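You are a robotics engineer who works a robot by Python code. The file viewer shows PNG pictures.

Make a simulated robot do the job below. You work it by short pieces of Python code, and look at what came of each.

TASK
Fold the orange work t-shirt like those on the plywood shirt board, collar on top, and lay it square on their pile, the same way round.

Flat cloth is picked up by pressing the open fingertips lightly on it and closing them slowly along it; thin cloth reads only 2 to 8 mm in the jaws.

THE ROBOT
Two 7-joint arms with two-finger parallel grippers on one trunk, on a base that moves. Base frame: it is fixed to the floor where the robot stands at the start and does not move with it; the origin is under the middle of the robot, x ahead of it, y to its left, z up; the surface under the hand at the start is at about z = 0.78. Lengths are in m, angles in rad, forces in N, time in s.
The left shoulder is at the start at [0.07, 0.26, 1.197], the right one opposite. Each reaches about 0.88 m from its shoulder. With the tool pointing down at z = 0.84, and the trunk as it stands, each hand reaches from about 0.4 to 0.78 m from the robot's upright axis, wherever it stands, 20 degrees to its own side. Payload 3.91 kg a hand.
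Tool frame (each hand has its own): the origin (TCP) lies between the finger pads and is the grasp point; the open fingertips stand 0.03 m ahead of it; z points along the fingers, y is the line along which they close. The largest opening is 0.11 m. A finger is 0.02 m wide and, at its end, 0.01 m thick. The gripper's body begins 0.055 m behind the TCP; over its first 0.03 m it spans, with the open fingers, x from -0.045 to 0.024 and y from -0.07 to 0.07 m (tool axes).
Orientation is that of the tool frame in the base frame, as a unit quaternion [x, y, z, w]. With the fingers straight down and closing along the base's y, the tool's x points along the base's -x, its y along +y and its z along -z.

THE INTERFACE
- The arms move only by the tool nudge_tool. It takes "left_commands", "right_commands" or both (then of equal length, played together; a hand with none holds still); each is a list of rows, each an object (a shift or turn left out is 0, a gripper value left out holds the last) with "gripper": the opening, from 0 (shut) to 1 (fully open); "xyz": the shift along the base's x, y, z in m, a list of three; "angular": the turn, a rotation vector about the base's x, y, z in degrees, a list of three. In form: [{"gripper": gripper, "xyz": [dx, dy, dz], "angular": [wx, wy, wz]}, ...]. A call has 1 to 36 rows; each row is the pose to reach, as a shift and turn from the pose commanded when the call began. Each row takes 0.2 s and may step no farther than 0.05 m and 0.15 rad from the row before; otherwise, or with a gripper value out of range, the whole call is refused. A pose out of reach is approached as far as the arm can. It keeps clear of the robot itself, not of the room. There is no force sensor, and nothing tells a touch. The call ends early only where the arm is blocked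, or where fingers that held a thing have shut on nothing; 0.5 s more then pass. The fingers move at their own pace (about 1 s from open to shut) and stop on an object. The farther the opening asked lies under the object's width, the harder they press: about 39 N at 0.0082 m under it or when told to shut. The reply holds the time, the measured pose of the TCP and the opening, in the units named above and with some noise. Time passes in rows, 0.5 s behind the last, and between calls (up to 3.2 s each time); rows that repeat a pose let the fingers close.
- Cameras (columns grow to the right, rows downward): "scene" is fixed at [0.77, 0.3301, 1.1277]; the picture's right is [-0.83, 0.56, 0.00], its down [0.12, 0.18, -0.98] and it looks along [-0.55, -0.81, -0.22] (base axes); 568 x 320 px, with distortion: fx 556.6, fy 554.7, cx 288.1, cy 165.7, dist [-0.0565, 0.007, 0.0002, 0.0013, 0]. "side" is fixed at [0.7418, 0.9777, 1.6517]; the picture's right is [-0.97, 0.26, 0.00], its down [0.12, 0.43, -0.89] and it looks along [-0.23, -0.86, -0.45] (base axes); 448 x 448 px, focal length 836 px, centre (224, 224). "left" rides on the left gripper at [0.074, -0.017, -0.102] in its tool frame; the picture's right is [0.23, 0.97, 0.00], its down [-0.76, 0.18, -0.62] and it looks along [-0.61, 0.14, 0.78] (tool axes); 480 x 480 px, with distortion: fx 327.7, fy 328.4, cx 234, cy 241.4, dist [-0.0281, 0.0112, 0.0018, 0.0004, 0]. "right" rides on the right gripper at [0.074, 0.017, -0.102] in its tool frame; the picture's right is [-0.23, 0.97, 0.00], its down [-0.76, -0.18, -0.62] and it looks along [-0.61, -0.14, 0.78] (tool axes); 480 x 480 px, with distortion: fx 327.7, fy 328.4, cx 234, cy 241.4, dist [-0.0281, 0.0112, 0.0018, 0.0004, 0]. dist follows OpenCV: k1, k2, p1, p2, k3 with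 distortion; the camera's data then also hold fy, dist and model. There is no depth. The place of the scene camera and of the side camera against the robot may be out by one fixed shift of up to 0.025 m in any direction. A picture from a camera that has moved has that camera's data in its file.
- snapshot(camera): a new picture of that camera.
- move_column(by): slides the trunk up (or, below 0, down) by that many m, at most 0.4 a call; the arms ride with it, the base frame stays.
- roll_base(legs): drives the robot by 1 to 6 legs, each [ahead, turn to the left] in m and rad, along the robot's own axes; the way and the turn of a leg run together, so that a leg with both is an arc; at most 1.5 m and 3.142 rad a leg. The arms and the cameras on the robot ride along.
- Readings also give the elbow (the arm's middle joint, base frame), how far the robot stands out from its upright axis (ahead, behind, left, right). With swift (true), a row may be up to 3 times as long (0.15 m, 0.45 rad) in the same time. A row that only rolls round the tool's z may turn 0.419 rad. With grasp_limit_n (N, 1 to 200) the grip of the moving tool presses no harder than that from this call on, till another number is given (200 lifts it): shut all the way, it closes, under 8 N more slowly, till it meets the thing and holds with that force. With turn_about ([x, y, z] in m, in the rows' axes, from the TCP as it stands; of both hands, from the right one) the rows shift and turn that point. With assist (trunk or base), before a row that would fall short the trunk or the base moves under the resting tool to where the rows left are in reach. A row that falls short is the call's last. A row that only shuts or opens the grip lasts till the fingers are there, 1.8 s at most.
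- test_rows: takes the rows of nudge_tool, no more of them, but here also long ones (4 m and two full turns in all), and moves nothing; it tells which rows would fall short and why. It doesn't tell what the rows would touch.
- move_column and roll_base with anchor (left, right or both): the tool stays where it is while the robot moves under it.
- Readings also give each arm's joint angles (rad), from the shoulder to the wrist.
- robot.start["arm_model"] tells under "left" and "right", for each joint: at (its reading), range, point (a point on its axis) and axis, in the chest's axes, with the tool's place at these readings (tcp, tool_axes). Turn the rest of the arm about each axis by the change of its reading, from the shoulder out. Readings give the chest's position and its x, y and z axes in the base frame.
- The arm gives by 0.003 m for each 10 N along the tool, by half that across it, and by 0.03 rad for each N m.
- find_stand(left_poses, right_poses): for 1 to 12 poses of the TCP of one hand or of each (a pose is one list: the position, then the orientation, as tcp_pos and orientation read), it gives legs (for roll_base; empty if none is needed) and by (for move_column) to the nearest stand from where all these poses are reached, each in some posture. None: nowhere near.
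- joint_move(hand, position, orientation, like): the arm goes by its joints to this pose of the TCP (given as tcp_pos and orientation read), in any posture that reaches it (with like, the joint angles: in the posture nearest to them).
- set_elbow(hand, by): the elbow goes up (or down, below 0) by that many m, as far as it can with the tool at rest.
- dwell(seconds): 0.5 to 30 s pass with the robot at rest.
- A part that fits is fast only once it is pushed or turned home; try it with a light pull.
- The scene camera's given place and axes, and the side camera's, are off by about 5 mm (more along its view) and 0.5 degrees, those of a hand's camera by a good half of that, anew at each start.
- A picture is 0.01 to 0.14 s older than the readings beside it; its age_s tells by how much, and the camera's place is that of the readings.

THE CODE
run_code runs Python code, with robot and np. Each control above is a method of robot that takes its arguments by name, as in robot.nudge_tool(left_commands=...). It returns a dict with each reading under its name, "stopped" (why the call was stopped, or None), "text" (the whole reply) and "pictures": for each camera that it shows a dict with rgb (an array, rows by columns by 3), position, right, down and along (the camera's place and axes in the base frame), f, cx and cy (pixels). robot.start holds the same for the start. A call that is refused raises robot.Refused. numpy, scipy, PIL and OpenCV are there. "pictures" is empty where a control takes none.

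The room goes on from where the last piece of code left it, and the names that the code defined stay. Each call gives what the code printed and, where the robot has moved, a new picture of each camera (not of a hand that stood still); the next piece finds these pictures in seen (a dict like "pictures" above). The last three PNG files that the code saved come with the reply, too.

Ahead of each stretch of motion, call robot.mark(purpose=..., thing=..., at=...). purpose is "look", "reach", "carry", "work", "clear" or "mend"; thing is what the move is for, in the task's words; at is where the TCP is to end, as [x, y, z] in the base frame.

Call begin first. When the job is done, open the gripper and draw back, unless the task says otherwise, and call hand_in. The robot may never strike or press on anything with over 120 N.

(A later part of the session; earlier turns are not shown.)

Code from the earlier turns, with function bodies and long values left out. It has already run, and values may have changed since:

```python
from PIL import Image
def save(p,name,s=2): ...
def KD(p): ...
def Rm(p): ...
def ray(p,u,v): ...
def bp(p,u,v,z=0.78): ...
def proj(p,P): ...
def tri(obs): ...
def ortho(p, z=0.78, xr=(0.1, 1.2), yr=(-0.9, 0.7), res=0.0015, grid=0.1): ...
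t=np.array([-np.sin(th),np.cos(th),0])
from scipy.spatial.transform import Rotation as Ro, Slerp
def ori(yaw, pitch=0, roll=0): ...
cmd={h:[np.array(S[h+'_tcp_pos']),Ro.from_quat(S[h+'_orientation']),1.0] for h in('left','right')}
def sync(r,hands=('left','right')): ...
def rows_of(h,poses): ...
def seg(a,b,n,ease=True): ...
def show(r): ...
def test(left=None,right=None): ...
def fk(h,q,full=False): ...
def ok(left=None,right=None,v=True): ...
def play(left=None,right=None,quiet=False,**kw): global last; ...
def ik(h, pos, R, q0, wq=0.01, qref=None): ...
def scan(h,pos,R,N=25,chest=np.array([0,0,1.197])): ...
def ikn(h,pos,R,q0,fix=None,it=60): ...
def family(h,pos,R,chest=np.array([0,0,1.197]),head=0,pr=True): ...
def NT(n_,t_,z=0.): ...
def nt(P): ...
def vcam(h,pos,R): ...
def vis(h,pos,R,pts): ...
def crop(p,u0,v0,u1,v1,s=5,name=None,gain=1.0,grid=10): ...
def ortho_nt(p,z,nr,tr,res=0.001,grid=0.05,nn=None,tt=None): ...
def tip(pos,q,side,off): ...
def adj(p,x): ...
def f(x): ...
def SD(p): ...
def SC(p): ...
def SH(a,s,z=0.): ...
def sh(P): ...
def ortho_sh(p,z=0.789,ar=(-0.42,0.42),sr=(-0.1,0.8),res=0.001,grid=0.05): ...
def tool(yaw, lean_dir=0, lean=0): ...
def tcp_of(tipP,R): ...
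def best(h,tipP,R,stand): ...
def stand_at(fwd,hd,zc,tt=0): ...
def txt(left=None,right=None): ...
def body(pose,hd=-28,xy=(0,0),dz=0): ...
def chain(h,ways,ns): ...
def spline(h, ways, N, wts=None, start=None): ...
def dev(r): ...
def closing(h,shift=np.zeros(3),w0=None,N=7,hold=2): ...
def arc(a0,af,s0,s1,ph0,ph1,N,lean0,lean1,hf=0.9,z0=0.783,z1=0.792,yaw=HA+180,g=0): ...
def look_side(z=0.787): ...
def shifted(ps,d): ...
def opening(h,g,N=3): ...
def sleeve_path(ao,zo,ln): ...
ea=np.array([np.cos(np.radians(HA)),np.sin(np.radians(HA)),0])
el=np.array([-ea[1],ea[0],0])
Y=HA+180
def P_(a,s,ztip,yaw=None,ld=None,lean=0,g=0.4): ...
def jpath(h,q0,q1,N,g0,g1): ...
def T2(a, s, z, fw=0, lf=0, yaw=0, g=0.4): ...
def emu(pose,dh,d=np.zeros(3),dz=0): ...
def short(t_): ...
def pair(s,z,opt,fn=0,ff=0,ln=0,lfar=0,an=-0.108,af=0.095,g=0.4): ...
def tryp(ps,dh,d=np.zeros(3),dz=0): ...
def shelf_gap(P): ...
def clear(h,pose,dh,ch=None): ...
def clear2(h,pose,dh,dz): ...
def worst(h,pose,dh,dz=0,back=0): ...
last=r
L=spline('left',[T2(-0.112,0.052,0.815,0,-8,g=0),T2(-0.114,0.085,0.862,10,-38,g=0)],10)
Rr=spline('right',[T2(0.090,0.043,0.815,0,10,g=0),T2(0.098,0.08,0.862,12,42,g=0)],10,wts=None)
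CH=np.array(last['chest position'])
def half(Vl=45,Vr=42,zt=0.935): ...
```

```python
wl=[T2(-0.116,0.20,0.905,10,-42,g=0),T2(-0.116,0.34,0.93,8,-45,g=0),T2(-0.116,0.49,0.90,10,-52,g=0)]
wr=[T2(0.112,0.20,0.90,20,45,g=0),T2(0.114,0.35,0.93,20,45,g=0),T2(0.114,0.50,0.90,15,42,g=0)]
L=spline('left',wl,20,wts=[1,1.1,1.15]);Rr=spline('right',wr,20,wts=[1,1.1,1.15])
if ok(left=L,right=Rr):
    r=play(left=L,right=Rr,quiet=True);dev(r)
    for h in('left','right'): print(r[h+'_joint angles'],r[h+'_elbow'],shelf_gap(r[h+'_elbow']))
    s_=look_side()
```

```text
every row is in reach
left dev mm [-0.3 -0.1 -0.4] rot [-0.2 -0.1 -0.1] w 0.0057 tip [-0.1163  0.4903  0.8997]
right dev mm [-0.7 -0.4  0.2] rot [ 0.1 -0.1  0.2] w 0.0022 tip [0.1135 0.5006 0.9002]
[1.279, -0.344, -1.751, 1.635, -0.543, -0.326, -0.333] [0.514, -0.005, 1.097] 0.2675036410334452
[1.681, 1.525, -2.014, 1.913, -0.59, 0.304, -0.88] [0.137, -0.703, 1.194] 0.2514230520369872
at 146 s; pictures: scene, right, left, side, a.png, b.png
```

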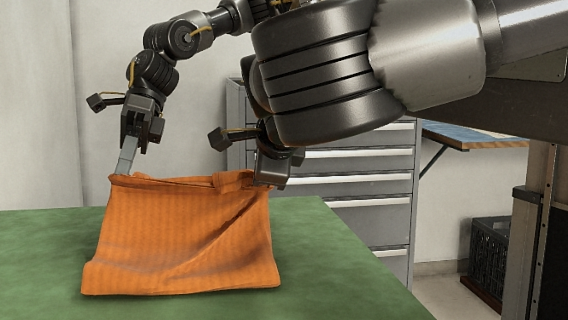

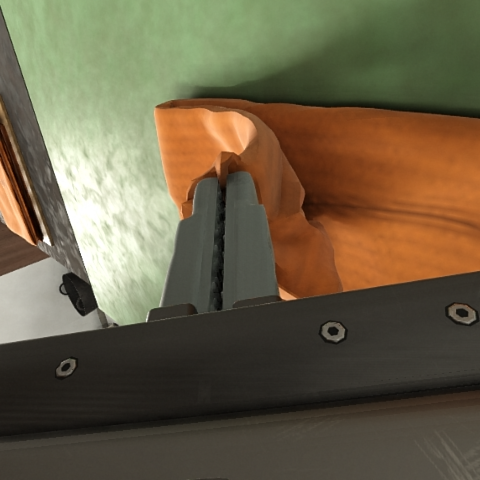

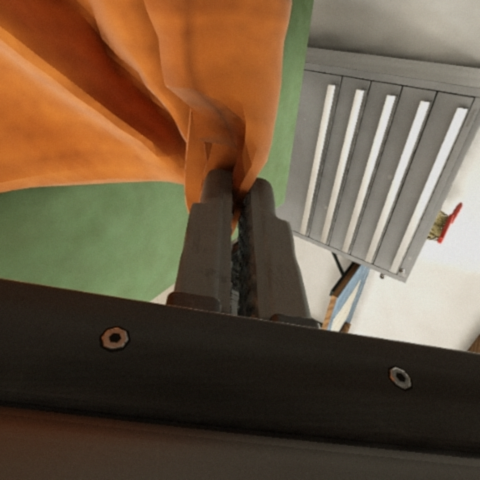

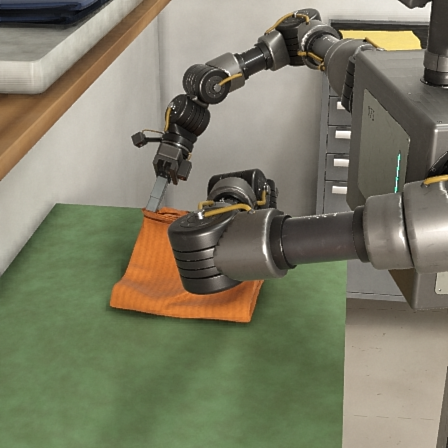

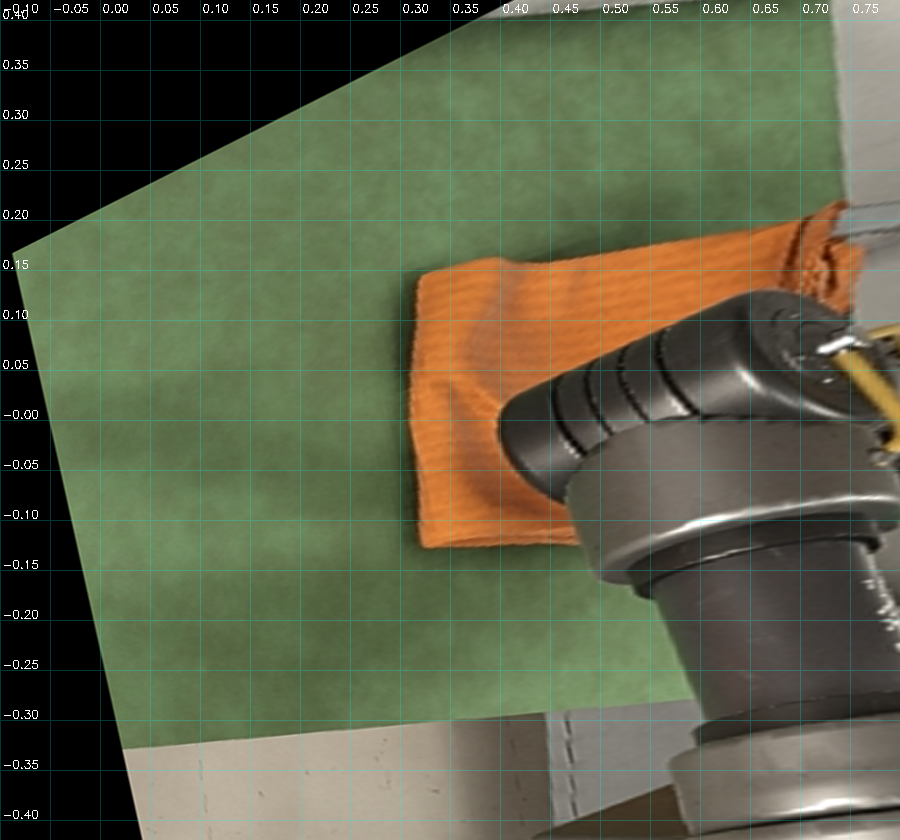

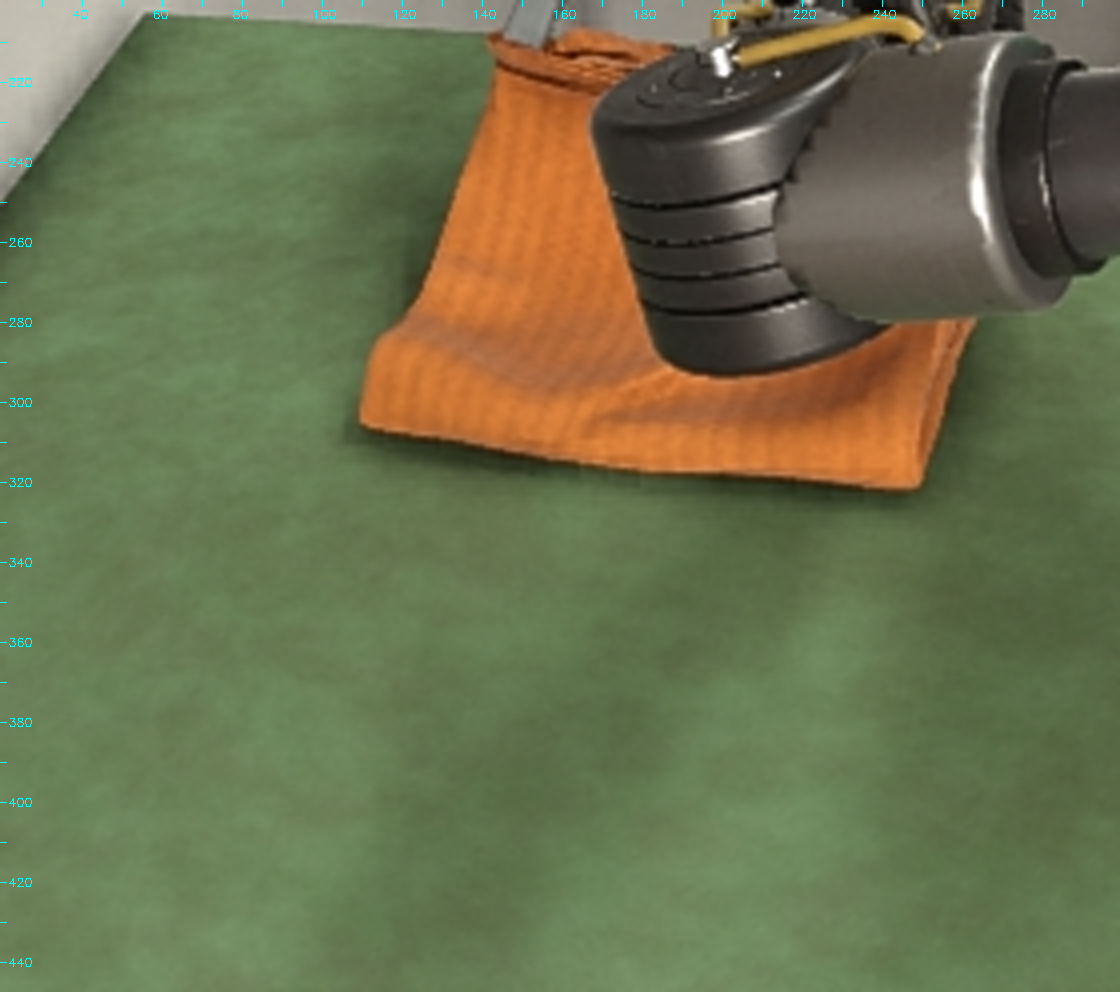

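```python
r=robot.roll_base(legs=[[0,np.radians(-27)]],anchor='both');last=r;print(r['stopped'],r['robot x, y, heading']);dev(r);sync(r)
for h in('left','right'): print(r[h+'_joint angles'],r[h+'_elbow'],shelf_gap(r[h+'_elbow']))
HD0=np.degrees(last['robot x, y, heading'][2]);CH=np.array(last['chest position']);C0=CH*[1,1,0]
L=spline('left',[T2(-0.113,0.535,0.87,5,-40,g=0),T2(-0.112,0.572,0.825,0,-30,g=0)],9)
Rr=spline('right',[T2(0.118,0.555,0.87,8,40,g=0),T2(0.12,0.60,0.825,0,35,g=0)],9)
if not r['stopped'] and ok(left=L,right=Rr):
    r=play(left=L,right=Rr,quiet=True);dev(r)
    for h in('left','right'): print(r[h+'_joint angles'],r[h+'_elbow'],shelf_gap(r[h+'_elbow']))
    s_=look_side()
```

```text
None [0.1057, -0.06, -0.592]
left dev mm [ 2.7  1.1 -0.4] rot [-0.3  0.1  0.2] w 0.0057 tip [-0.1141  0.4878  0.8997]
right dev mm [ 2.9  2.7 -0.2] rot [-0.1 -0.1  0.4] w 0.0022 tip [0.1152 0.4962 0.8998]
[1.297, 0.084, -1.74, 2.011, -0.518, -0.684, -0.131] [0.61, -0.083, 1.094] 0.18608829052234402
[1.62, 0.723, -1.997, 1.527, -0.487, 0.44, -0.799] [0.139, -0.67, 1.204] 0.25206135273002755
every row is in reach
left dev mm [ 0.7  0.  -0.3] rot [-0.  -0.1 -0. ] w 0.0057 tip [-0.1113  0.5716  0.8247]
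right dev mm [-0.2  0.4 -0.1] rot [-0.2 -0.3  0.2] w 0.0022 tip [0.1197 0.5997 0.8249]
[1.344, -0.344, -1.745, 1.361, -0.902, -0.288, 0.119] [0.499, -0.198, 1.119] 0.20868804899235932
[1.567, 0.579, -2.19, 1.044, -0.641, 0.822, -0.925] [0.186, -0.65, 1.183] 0.24203322327930024
at 157 s; pictures: scene, right, left, side, a.png, b.png
```

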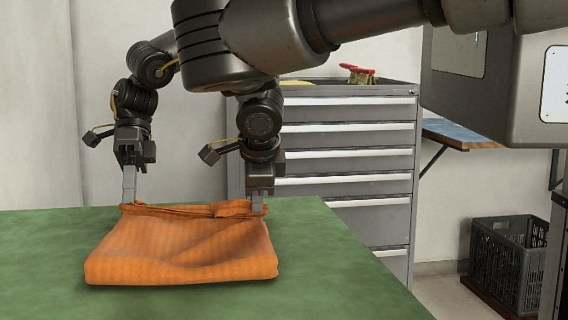

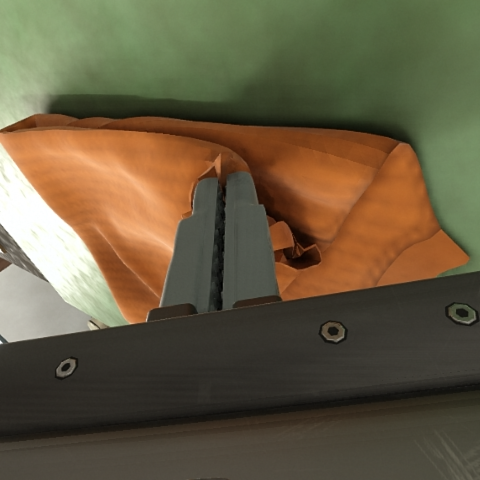

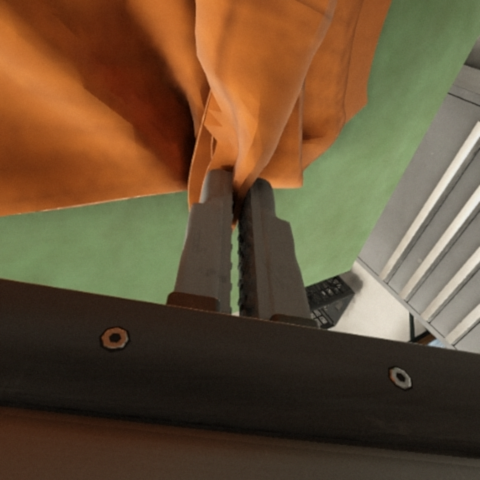

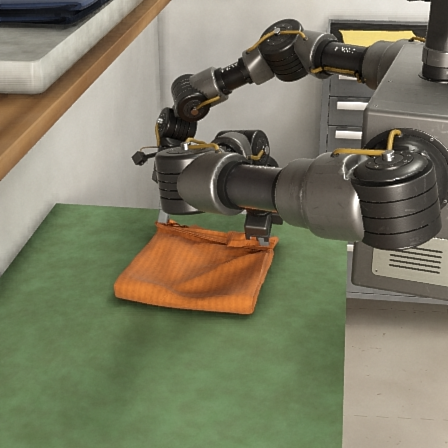

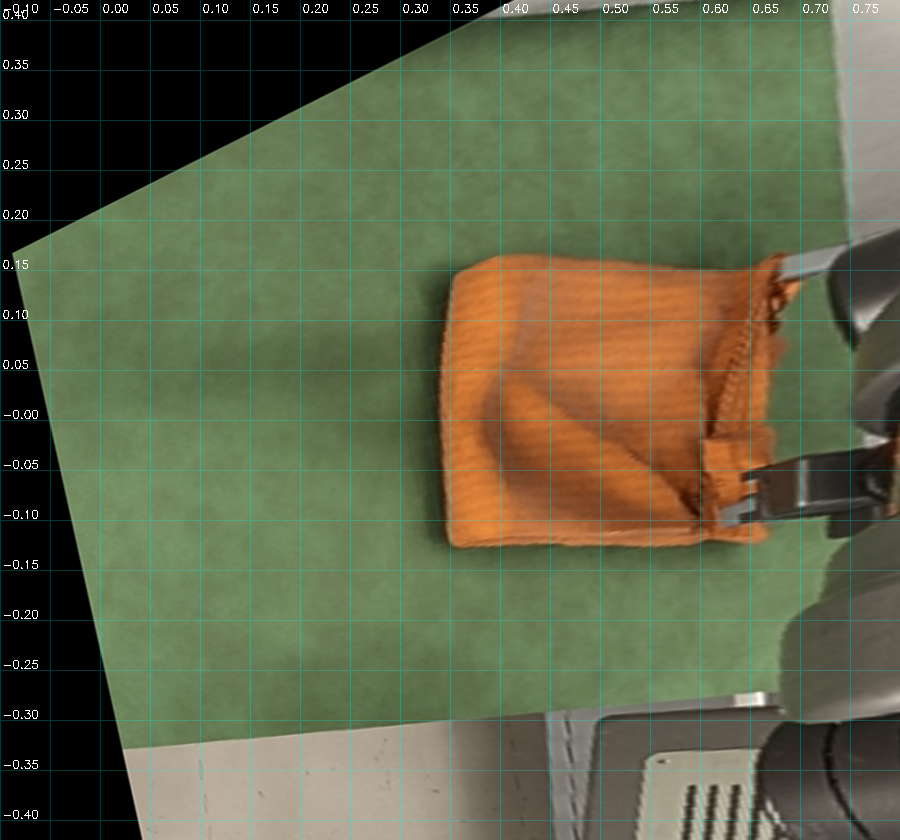

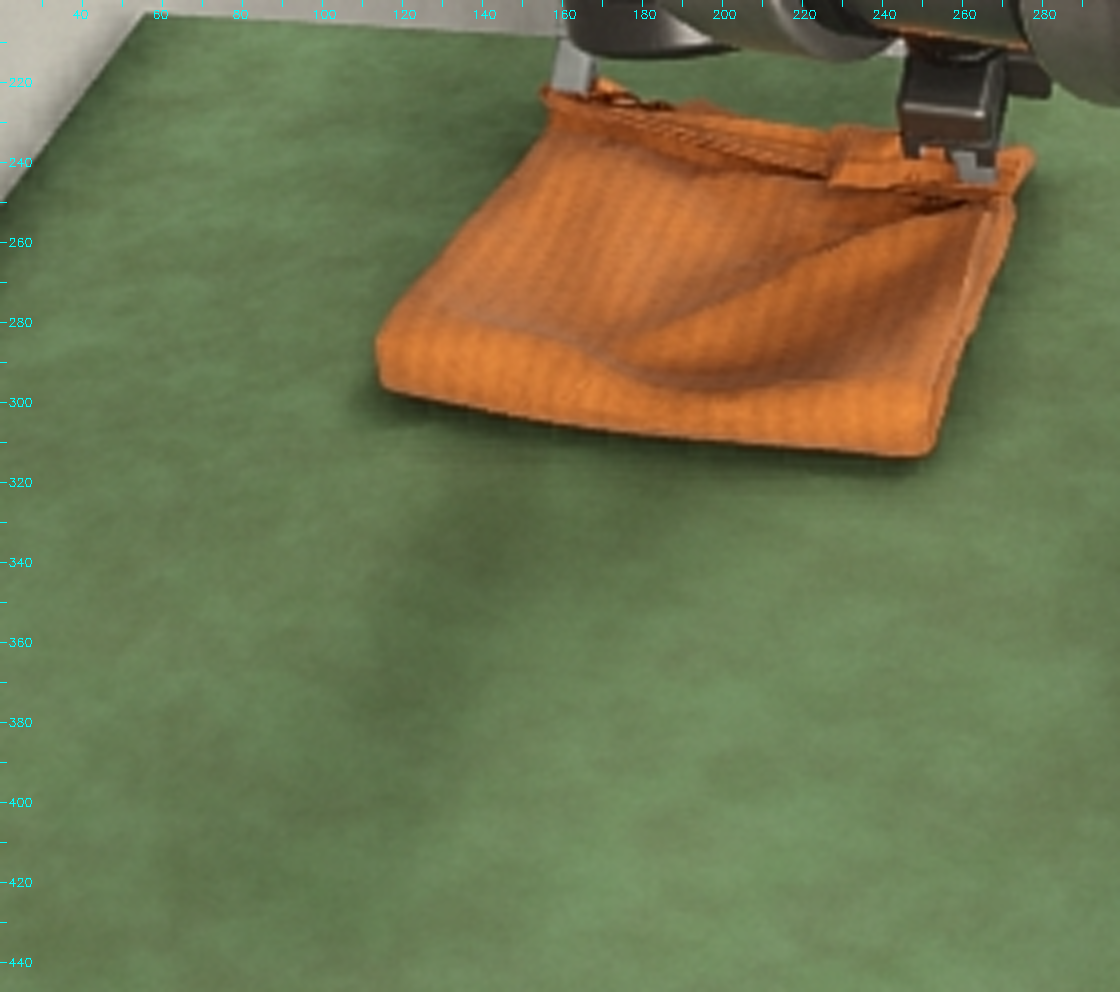

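```python
FW=np.array([np.cos(np.radians(HD0)),np.sin(np.radians(HD0)),0])
print(nt(CH),HD0+23.5,nt(SH(-0.107,0.36)),nt(SH(0.127,0.36)))
HN=-23.5
def hold(cn,ct,z,phi,lam,half=0.117,tilt=0,g=0,vy=0):
    # pair of fingertips about (cn,ct) in the table frame; phi: turn clockwise from the pick-up; lam: fingers lean toward the wall
    d=Ro.from_euler('z',-phi,degrees=True).apply(ea);out=[]
    for sg in(-1,1):
        R=Ro.from_euler('z',sg*vy,degrees=True)*Ro.from_rotvec(-t*np.radians(lam))*Ro.from_euler('z',-phi-sg*vy,degrees=True)*Ro.from_rotvec(ea*np.radians(tilt))*ori(Y)
        out.append((tcp_of(NT(cn,ct,z)+sg*half*d,R),R,g))
    return out
for back in(0,0.07,0.13):
    for dh in(-8,0,8,16):
        o=[]
        for fn,ff in[(0,0),(5,10),(12,18),(20,25)]:
            ps=[pair(0.36,0.84,2,fn,ff,-10,-10,-0.107,0.127),pair(0.36,0.785,2,fn,ff,-10,-10,-0.107,0.127)]
            l=[emu(p[0],dh,-FW*back) for p in ps];r_=[emu(p[1],dh,-FW*back) for p in ps]
            l0=(l[0][0]+[0,0,0.03],(Ro.from_rotvec(ea*np.radians(-15))*l[0][1]),0.4);r0=(r_[0][0]-el*0.05+[0,0,0.03],(Ro.from_rotvec(ea*np.radians(25))*r_[0][1]),0.4)
            o.append(short(txt(left=chain('left',[l0]+l,[8,4,4]),right=chain('right',[r0]+r_,[8,4,4])))[:34])
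        print(back,dh,o)
```

```text
[ 0.11832223 -0.01005291  1.202     ] -10.419101471744732 [ 0.47424489 -0.14006332  0.        ] [ 0.70752355 -0.15842275  0.        ]
0 -8 ['r 12-16 joint 2 0.013', 'OK', 'OK', 'OK']
0 0 ['OK', 'OK', 'OK', 'OK']
0 8 ['OK', 'OK', 'OK', 'OK']
0 16 ['OK', 'OK', 'OK', 'OK']
0.07 -8 ['r 10-16 joint 3 0.016', "r 13-16 meet the robot's body 0.01", 'OK', 'OK']
0.07 0 ['r 11-16 joint 3 0.013', 'r 12-16 meet the other arm 0.004', 'OK', 'OK']
0.07 8 ['r 14-16 meet the other arm 0.006', 'OK', 'OK', 'OK']
0.07 16 ['OK', 'OK', 'OK', 'OK']
0.13 -8 ['r 7-16 joint 3 0.041', 'r 8-16 joint 3 0.004', "r 11-16 meet the robot's body 0.00", 'l 13-14 meet the other arm 0.005 |']
0.13 0 ['r 7-16 joint 3 0.019', 'r 10-16 joint 3 0.008', 'OK', 'l 14-14 meet the other arm 0.009']
0.13 8 ['r 8-16 joint 3 0.014', 'l 12-13 meet the other arm 0.005 |', 'OK', 'OK']
0.13 16 ['l 12-16 joint 2 0.004 | r 11-16 jo', 'OK', 'OK', 'OK']
at 161 s; pictures: scene, side
```

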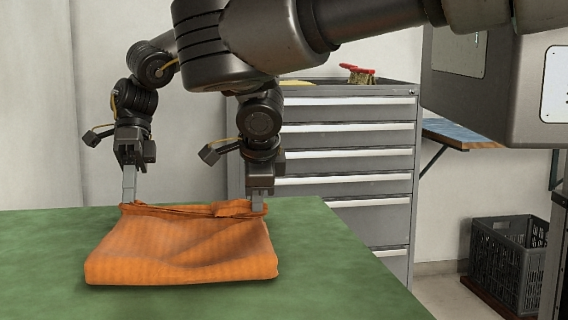

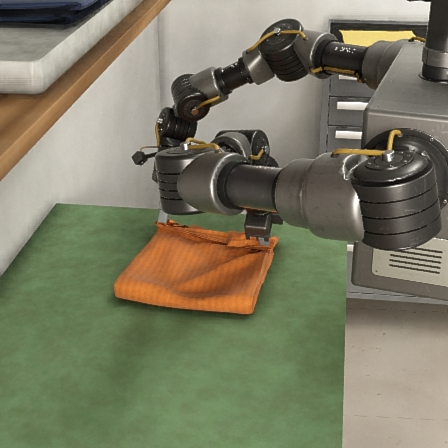

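```python
def emu2(pose,bn,bt,hd,dz=0):
    # world pose -> pose for the present stand, if the base stood at (bn,bt) heading hd (deg from the wall's normal)
    return emu(pose,HN+hd-HD0,NT(bn,bt)-C0,dz)
def worst2(h,pose,bn,bt,hd,dz=0):
    ch=NT(bn,bt,CH[2]+dz);out=[]
    for q,e_,m in family(h,pose[0],pose[1],ch,HN+hd,pr=False):
        if m>0.0:
            pts=Ro.from_euler('z',HN+hd,degrees=True).apply(fk(h,q,True)[2])+ch
            out.append(min([shelf_gap(pts[3]*(1-u)+pts[4]*u) for u in np.linspace(0,1,6)]+[shelf_gap(pts[5])])-0.07)
    return int(1000*min(out)) if out else -999
st=(-0.012,0.0,3.6)
p0=pair(0.36,0.785,2,8,14,-10,-10,-0.107,0.127)
for lam4,vy,dz in[(70,0,0),(70,15,0),(60,15,0),(80,15,0),(70,15,0.1)]:
    K=[p0,hold(0.575,-0.18,0.90,15,22,tilt=-5),hold(0.54,-0.16,1.02,48,38,vy=vy/2),hold(0.53,-0.08,1.15,75,55,vy=vy),hold(0.53,0.02,1.23,82,lam4,vy=vy)]
    l=[emu2(k[0],*st,dz) for k in K];r_=[emu2(k[1],*st,dz) for k in K]
    l0=(l[0][0]+[0,0,0.08],(Ro.from_rotvec(ea*np.radians(-15))*l[0][1]),0.4);r0=(r_[0][0]-el*0.05+[0,0,0.08],(Ro.from_rotvec(ea*np.radians(25))*r_[0][1]),0.4)
    print(lam4,vy,dz,short(txt(left=chain('left',[l0]+l,[6,4,6,6,6,6]),right=chain('right',[r0]+r_,[6,4,6,6,6,6]))),[worst2('left',k[0],*st,dz) for k in K],[worst2('right',k[1],*st,dz) for k in K])
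    st2=(-0.09,0.68,0)
    K2=[hold(0.44,0.68,1.23,85.5,lam4,vy=vy),hold(0.70,0.68,1.20,85.5,75,vy=vy),hold(0.62,0.68,1.08,85.5,72,vy=vy),hold(0.52,0.68,0.95,85.5,68,vy=vy),hold(0.42,0.68,0.855,85.5,62,vy=vy),hold(0.36,0.68,0.855,85.5,62,vy=vy)]
    l2=[emu2(k[0],*st2,dz) for k in K2];r2=[emu2(k[1],*st2,dz) for k in K2]
    print('    pile',short(txt(left=chain('left',[l0]+l[1:]+l2,[3,2,2,3,3,2,4,3,3,3,2]),right=chain('right',[r0]+r_[1:]+r2,[3,2,2,3,3,2,4,3,3,3,2]))))
```

```text
70 0 0 OK [196, 175, 163, 173, 183] [90, 47, 88, 144, 169]
    pile l 26-30 joint 3, 5 0.041 | r 26-30 joint 3, 5 0.039
70 15 0 OK [196, 175, 154, 151, 176] [90, 47, 90, 140, 162]
    pile l 27-30 joint 3, 7 0.058
60 15 0 OK [196, 175, 154, 151, 161] [90, 47, 90, 140, 146]
    pile l 27-30 joint 3, 7 0.058
80 15 0 OK [196, 175, 154, 151, 188] [90, 47, 90, 140, -999]
    pile l 15-30 joint 3, 4 0.011 | r 14-15 joint 3, 4 0.01
70 15 0.1 OK [225, 182, 106, 114, 176] [125, 47, 68, 127, -999]
    pile l 15-30 joint 3, 4 0.01 | r 14-15 joint 3, 4 0.01
at 165 s; pictures: scene, side
```

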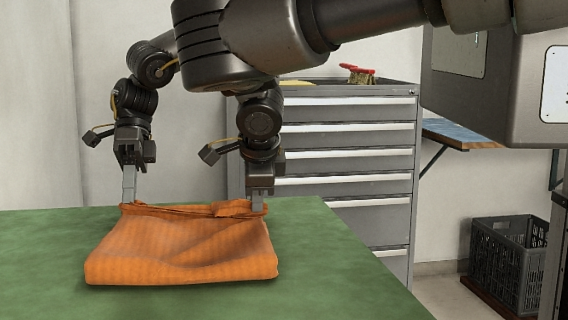

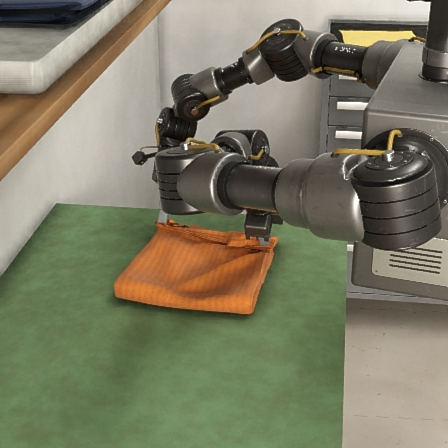

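```python
vy=0;dz=0
K=[p0,hold(0.575,-0.18,0.90,15,22,tilt=-5),hold(0.54,-0.16,1.02,48,38),hold(0.53,-0.08,1.15,75,55),hold(0.53,0.02,1.23,82,70)]
l=[emu2(k[0],*st,dz) for k in K];r_=[emu2(k[1],*st,dz) for k in K]
for bn in(-0.09,-0.15,-0.2):
  for le in(35,45,55):
    for vy in(0,12):
        st2=(bn,0.68,0)
        K2=[hold(bn+0.54,0.68,1.23,85.5,70),hold(0.70,0.68,1.20,85.5,75,vy=vy),hold(0.62,0.68,1.08,85.5,(75*2+le)/3,vy=vy),hold(0.52,0.68,0.95,85.5,(75+2*le)/3,vy=vy),hold(0.42,0.68,0.855,85.5,le,vy=vy),hold(0.37,0.68,0.87,85.5,le,vy=vy)]
        l2=[emu2(k[0],*st2,dz) for k in K2];r2=[emu2(k[1],*st2,dz) for k in K2]
        print(bn,le,vy,short(txt(left=chain('left',[l0]+l[1:]+l2,[3,2,2,3,3,2,4,3,3,3,2]),right=chain('right',[r0]+r_[1:]+r2,[3,2,2,3,3,2,4,3,3,3,2]))))
```

```text
-0.09 35 0 OK
-0.09 35 12 OK
-0.09 45 0 OK
-0.09 45 12 OK
-0.09 55 0 l 27-30 joint 3, 5 0.02 | r 27-30 joint 3, 5 0.016
-0.09 55 12 l 28-30 joint 3, 5 0.021 | r 28-30 joint 3, 5 0.018
-0.15 35 0 OK
-0.15 35 12 OK
-0.15 45 0 OK
-0.15 45 12 OK
-0.15 55 0 l 30-30 joint 3, 5 0.019 | r 30-30 joint 3, 5 0.019
-0.15 55 12 l 30-30 joint 5 0.014
-0.2 35 0 OK
-0.2 35 12 OK
-0.2 45 0 OK
-0.2 45 12 OK
-0.2 55 0 OK
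-0.2 55 12 OK
at 165 s; pictures: scene, side
```

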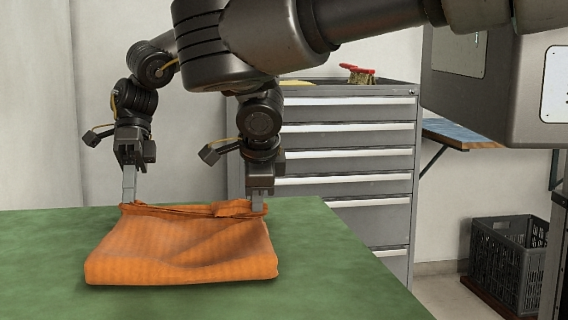

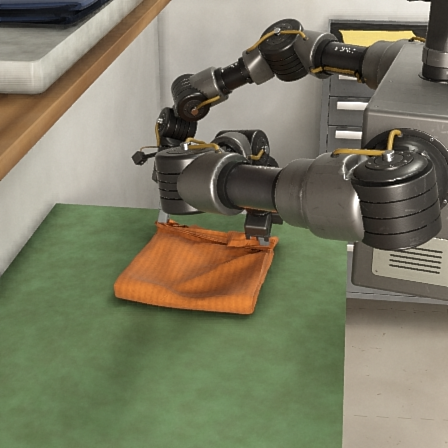

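```python
L=opening('left',0.3);Rr=opening('right',0.3)
L+=spline('left',[T2(-0.10,0.60,0.822,0,-38,g=0.33),T2(-0.10,0.63,0.828,0,-44,g=0.35),T2(-0.10,0.57,0.885,3,-35,g=0.45)],11,wts=[1,1,2],start=L[-1])
Rr+=spline('right',[T2(0.112,0.625,0.818,0,33,g=0.33),T2(0.108,0.66,0.822,0,30,g=0.35),T2(0.125,0.58,0.885,8,25,g=0.45)],11,wts=[1,1,2],start=Rr[-1])
if ok(left=L,right=Rr):
    robot.mark(purpose='clear',thing='hem of the orange t-shirt',at=L[-1][0].tolist())
    r=play(left=L,right=Rr,quiet=True);dev(r)
    for h in('left','right'): print(r[h+'_joint angles'],r[h+'_elbow'],shelf_gap(r[h+'_elbow']))
    s_=look_side()
```

```text
every row is in reach
left dev mm [0.2 0.7 0.3] rot [-0.1 -0.5  0.2] w 0.0505 tip [-0.0999  0.5693  0.8852]
right dev mm [-0.1  0.6  0.4] rot [ 0.1 -0.   0.1] w 0.0481 tip [0.1245 0.5795 0.8854]
[1.433, -0.279, -1.672, 1.517, -0.913, -0.346, 0.176] [0.524, -0.188, 1.149] 0.17390856168337923
[1.747, 0.642, -2.145, 1.381, -0.724, 0.476, -0.82] [0.163, -0.659, 1.24] 0.21393776904486728
at 169 s; pictures: scene, right, left, side, a.png, b.png
```

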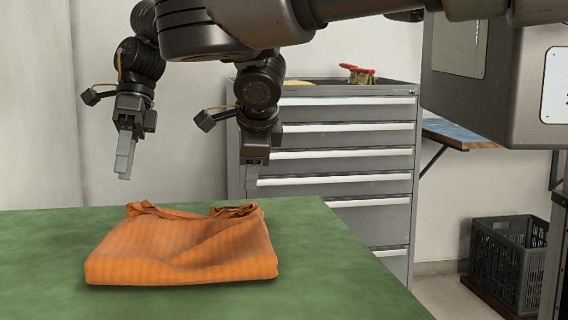

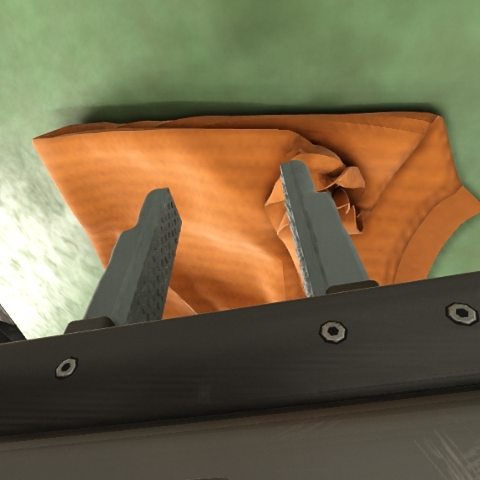

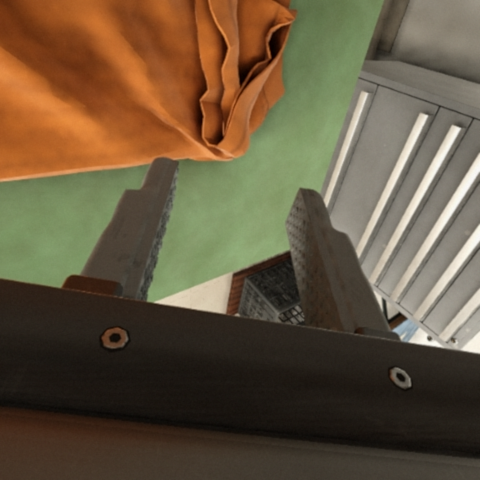

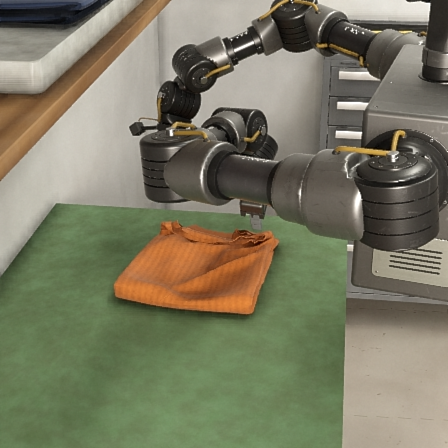

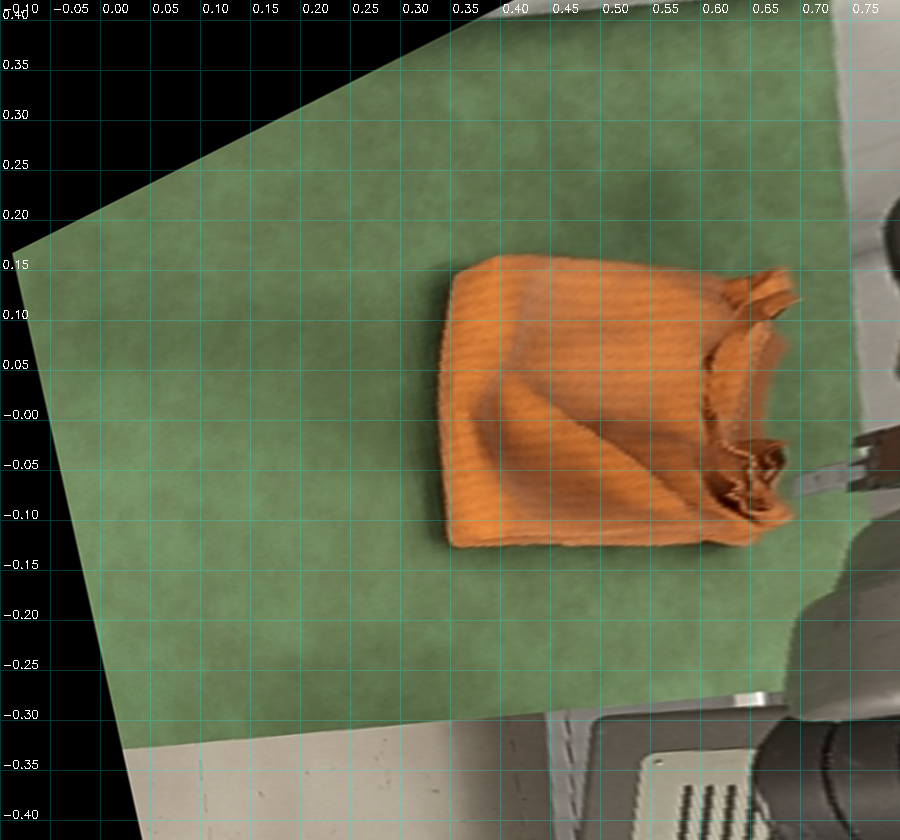

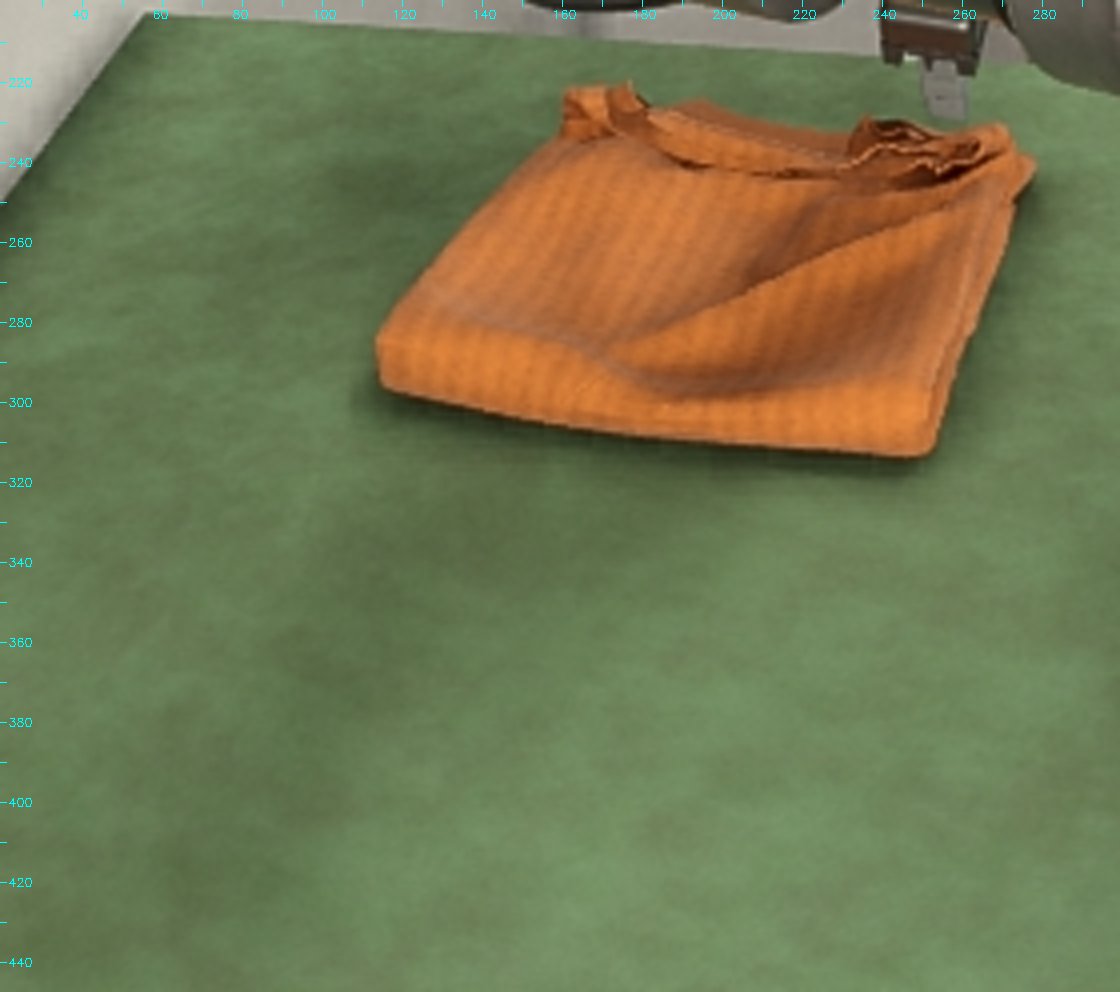

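```python
pr2=seen['right'];pl2=seen['left'];ps=SD(s_);pc=SC(seen['scene'])
Image.fromarray(np.hstack([ortho_sh(pl2,0.812,(-0.16,0.18),(0.48,0.72),0.0004,0.02),ortho_sh(pr2,0.812,(-0.16,0.18),(0.48,0.72),0.0004,0.02)])).save('a.png')
crop(pc,75,185,295,295,5,'b.png')
for o in [[(pl2,232,157),(pc,256,201),(ps,270,231)],[(pl2,290,15),(pc,212,207),(ps,237,229.5)],[(pr2,365,185),(pc,146,199),(ps,177,220)],[(pr2,34,140),(pc,85,264),(ps,114,285)]]:
    X,e=tri(o);print(np.round(sh(X),3),e)
```

```text
[-0.112  0.613  0.826] [array([ 0.5, -0.9]), array([ 0.5, -0.6]), array([-0.2,  0.5])]
[-0.028  0.657  0.801] [array([0.2, 0.9]), array([0.7, 0.5]), array([-0.8, -0.5])]
[0.098 0.628 0.826] [array([1. , 9.3]), array([-2.5,  2.1]), array([-0. , -0.8])]
[0.139 0.34  0.822] [array([0.6, 1.2]), array([-1.8,  0.5]), array([ 0.7, -0.2])]
at 169 s; pictures: a.png, b.png
```

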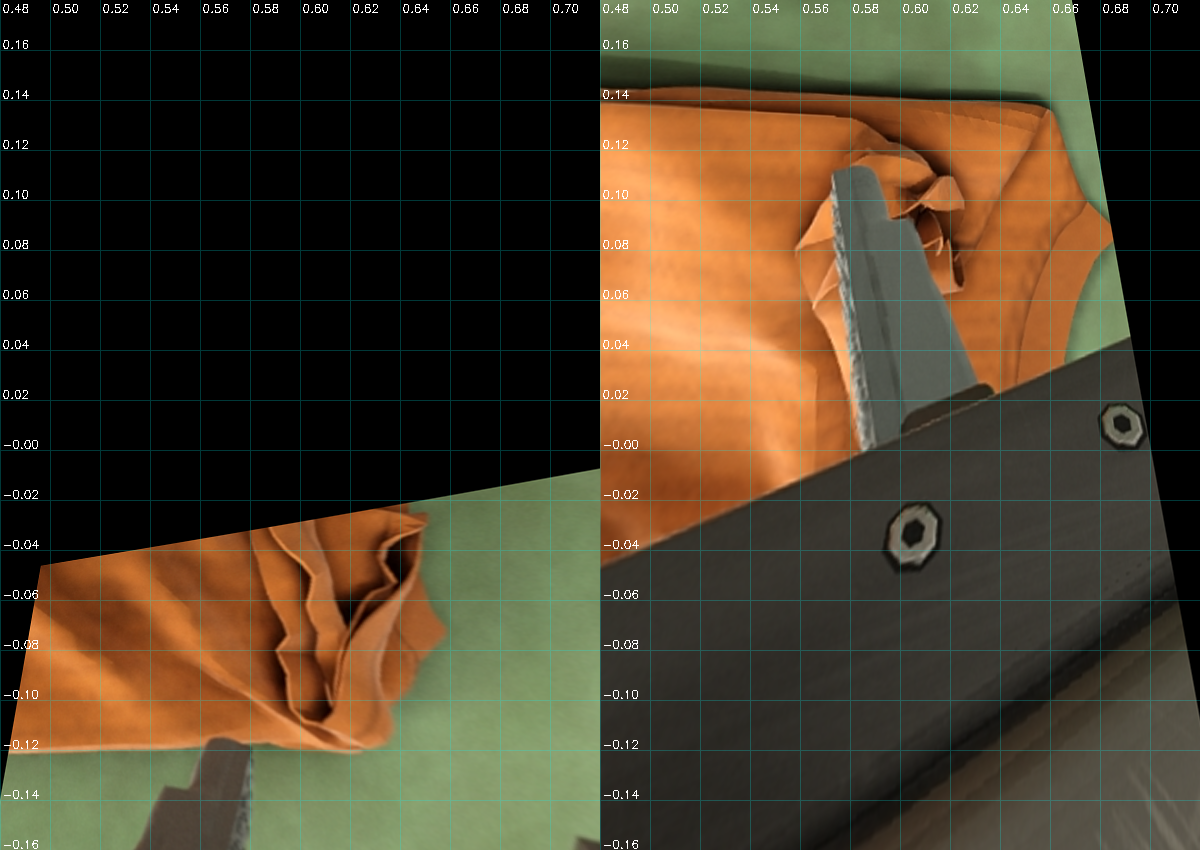

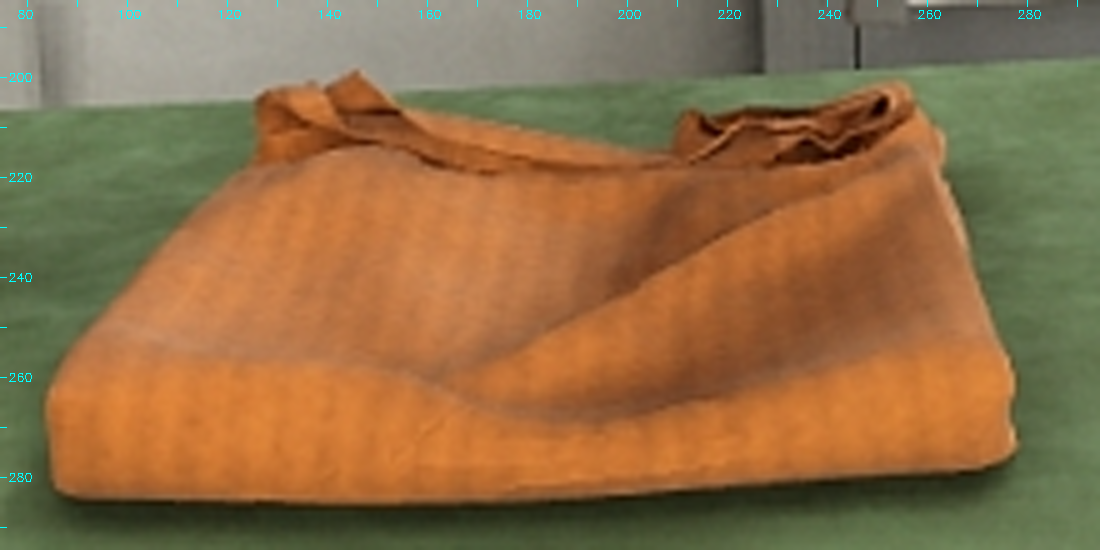

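```python
g6=0.06/0.11
def stroke(c,lf=10):
    return [T2(c,0.535,0.835,0,lf,-90,g6),T2(c,0.545,0.810,0,lf,-90,g6),T2(c,0.60,0.803,0,lf,-90,g6),T2(c,0.675,0.797,0,lf,-90,g6),T2(c-0.01,0.685,0.83,0,lf,-90,g6)]
R1=spline('right',stroke(0.075),27,wts=[5,1,1.8,2.4,1.1])
L1=spline('left',[T2(-0.125,0.36,0.89,0,-25,g=0.5)],12);L1+= [L1[-1]]*15
R2=spline('right',[T2(-0.03,0.60,0.865,0,10,-90,g6)]+stroke(-0.07)+[T2(0.02,0.62,0.885,5,12,-70,g6)],30,wts=[2.2,1.6,1,1.8,2.4,1.1,2.2],start=R1[-1])
if ok(left=L1,right=R1):
    robot.mark(purpose='work',thing='smooth the hem of the orange t-shirt',at=R1[-1][0].tolist())
    r=play(left=L1,right=R1,quiet=True);dev(r)
    s_=robot.snapshot(camera='scene')['pictures']['scene'];crop(s_,75,170,295,295,5,'c.png')
    if not r['short'] and ok(right=R2):
        r=play(right=R2,quiet=True);dev(r)
        s_=look_side()
```

```text
every row is in reach
Traceback (most recent call last):
  File "code79", line 10, in <module>
    r=play(left=L1,right=R1,quiet=True);dev(r)
  File "code7", line 7, in play
    r=robot.nudge_tool(**a,**kw);last=r
Refused: row 9 steps farther than a row can; nothing moved
at 169 s; pictures: scene, side
```

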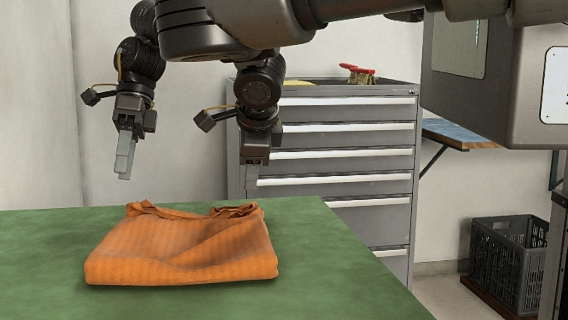

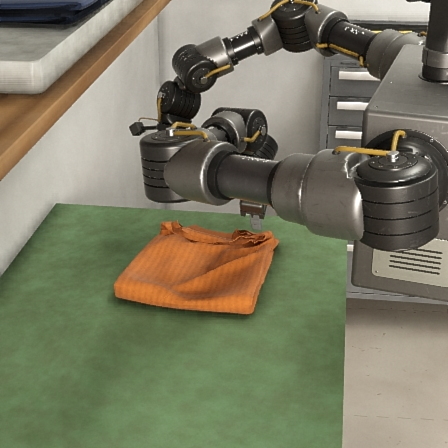

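```python
def steps_ok(h,ps):
    a=[cmd[h]]+list(ps)
    return max(np.linalg.norm(a[i+1][0]-a[i][0]) for i in range(len(ps)))<0.049 and max((a[i+1][1]*a[i][1].inv()).magnitude() for i in range(len(ps)))<0.148
R1=spline('right',stroke(0.075),29,wts=[7,1,1.8,2.4,1.1])
L1=spline('left',[T2(-0.125,0.36,0.89,0,-25,g=0.5)],12);L1+= [L1[-1]]*17
print(steps_ok('right',R1),steps_ok('left',L1))
if ok(left=L1,right=R1):
    r=play(left=L1,right=R1,quiet=True);dev(r)
    s_=robot.snapshot(camera='scene')['pictures']['scene'];crop(s_,75,170,295,295,5,'c.png')
    R2=spline('right',[T2(-0.03,0.60,0.865,0,10,-90,g6)]+stroke(-0.07)+[T2(0.02,0.62,0.885,5,12,-70,g6)],28,wts=[2.2,1.6,1,1.8,2.4,1.1,2.6])
    if not r['short'] and steps_ok('right',R2) and ok(right=R2):
        r=play(right=R2,quiet=True);dev(r)
        s_=look_side()
```

```text
True True
every row is in reach
left dev mm [-0.1  0.   0. ] rot [ 0.1 -0.3  0.1] w 0.0537 tip [-0.125  0.36   0.89 ]
right dev mm [-0.4 -0.5  0.6] rot [ 0.  -0.  -0.2] w 0.0602 tip [0.0649 0.6857 0.8306]
every row is in reach
left dev mm [-0.1 -0.2  0. ] rot [ 0.1 -0.3  0.1] w 0.0537 tip [-0.1249  0.3601  0.89  ]
right dev mm [-0.1  0.   0.1] rot [-0.1  0.3 -0.1] w 0.0602 tip [0.0198 0.6201 0.885 ]
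at 181 s; pictures: scene, right, left, side, c.png, a.png, b.png
```

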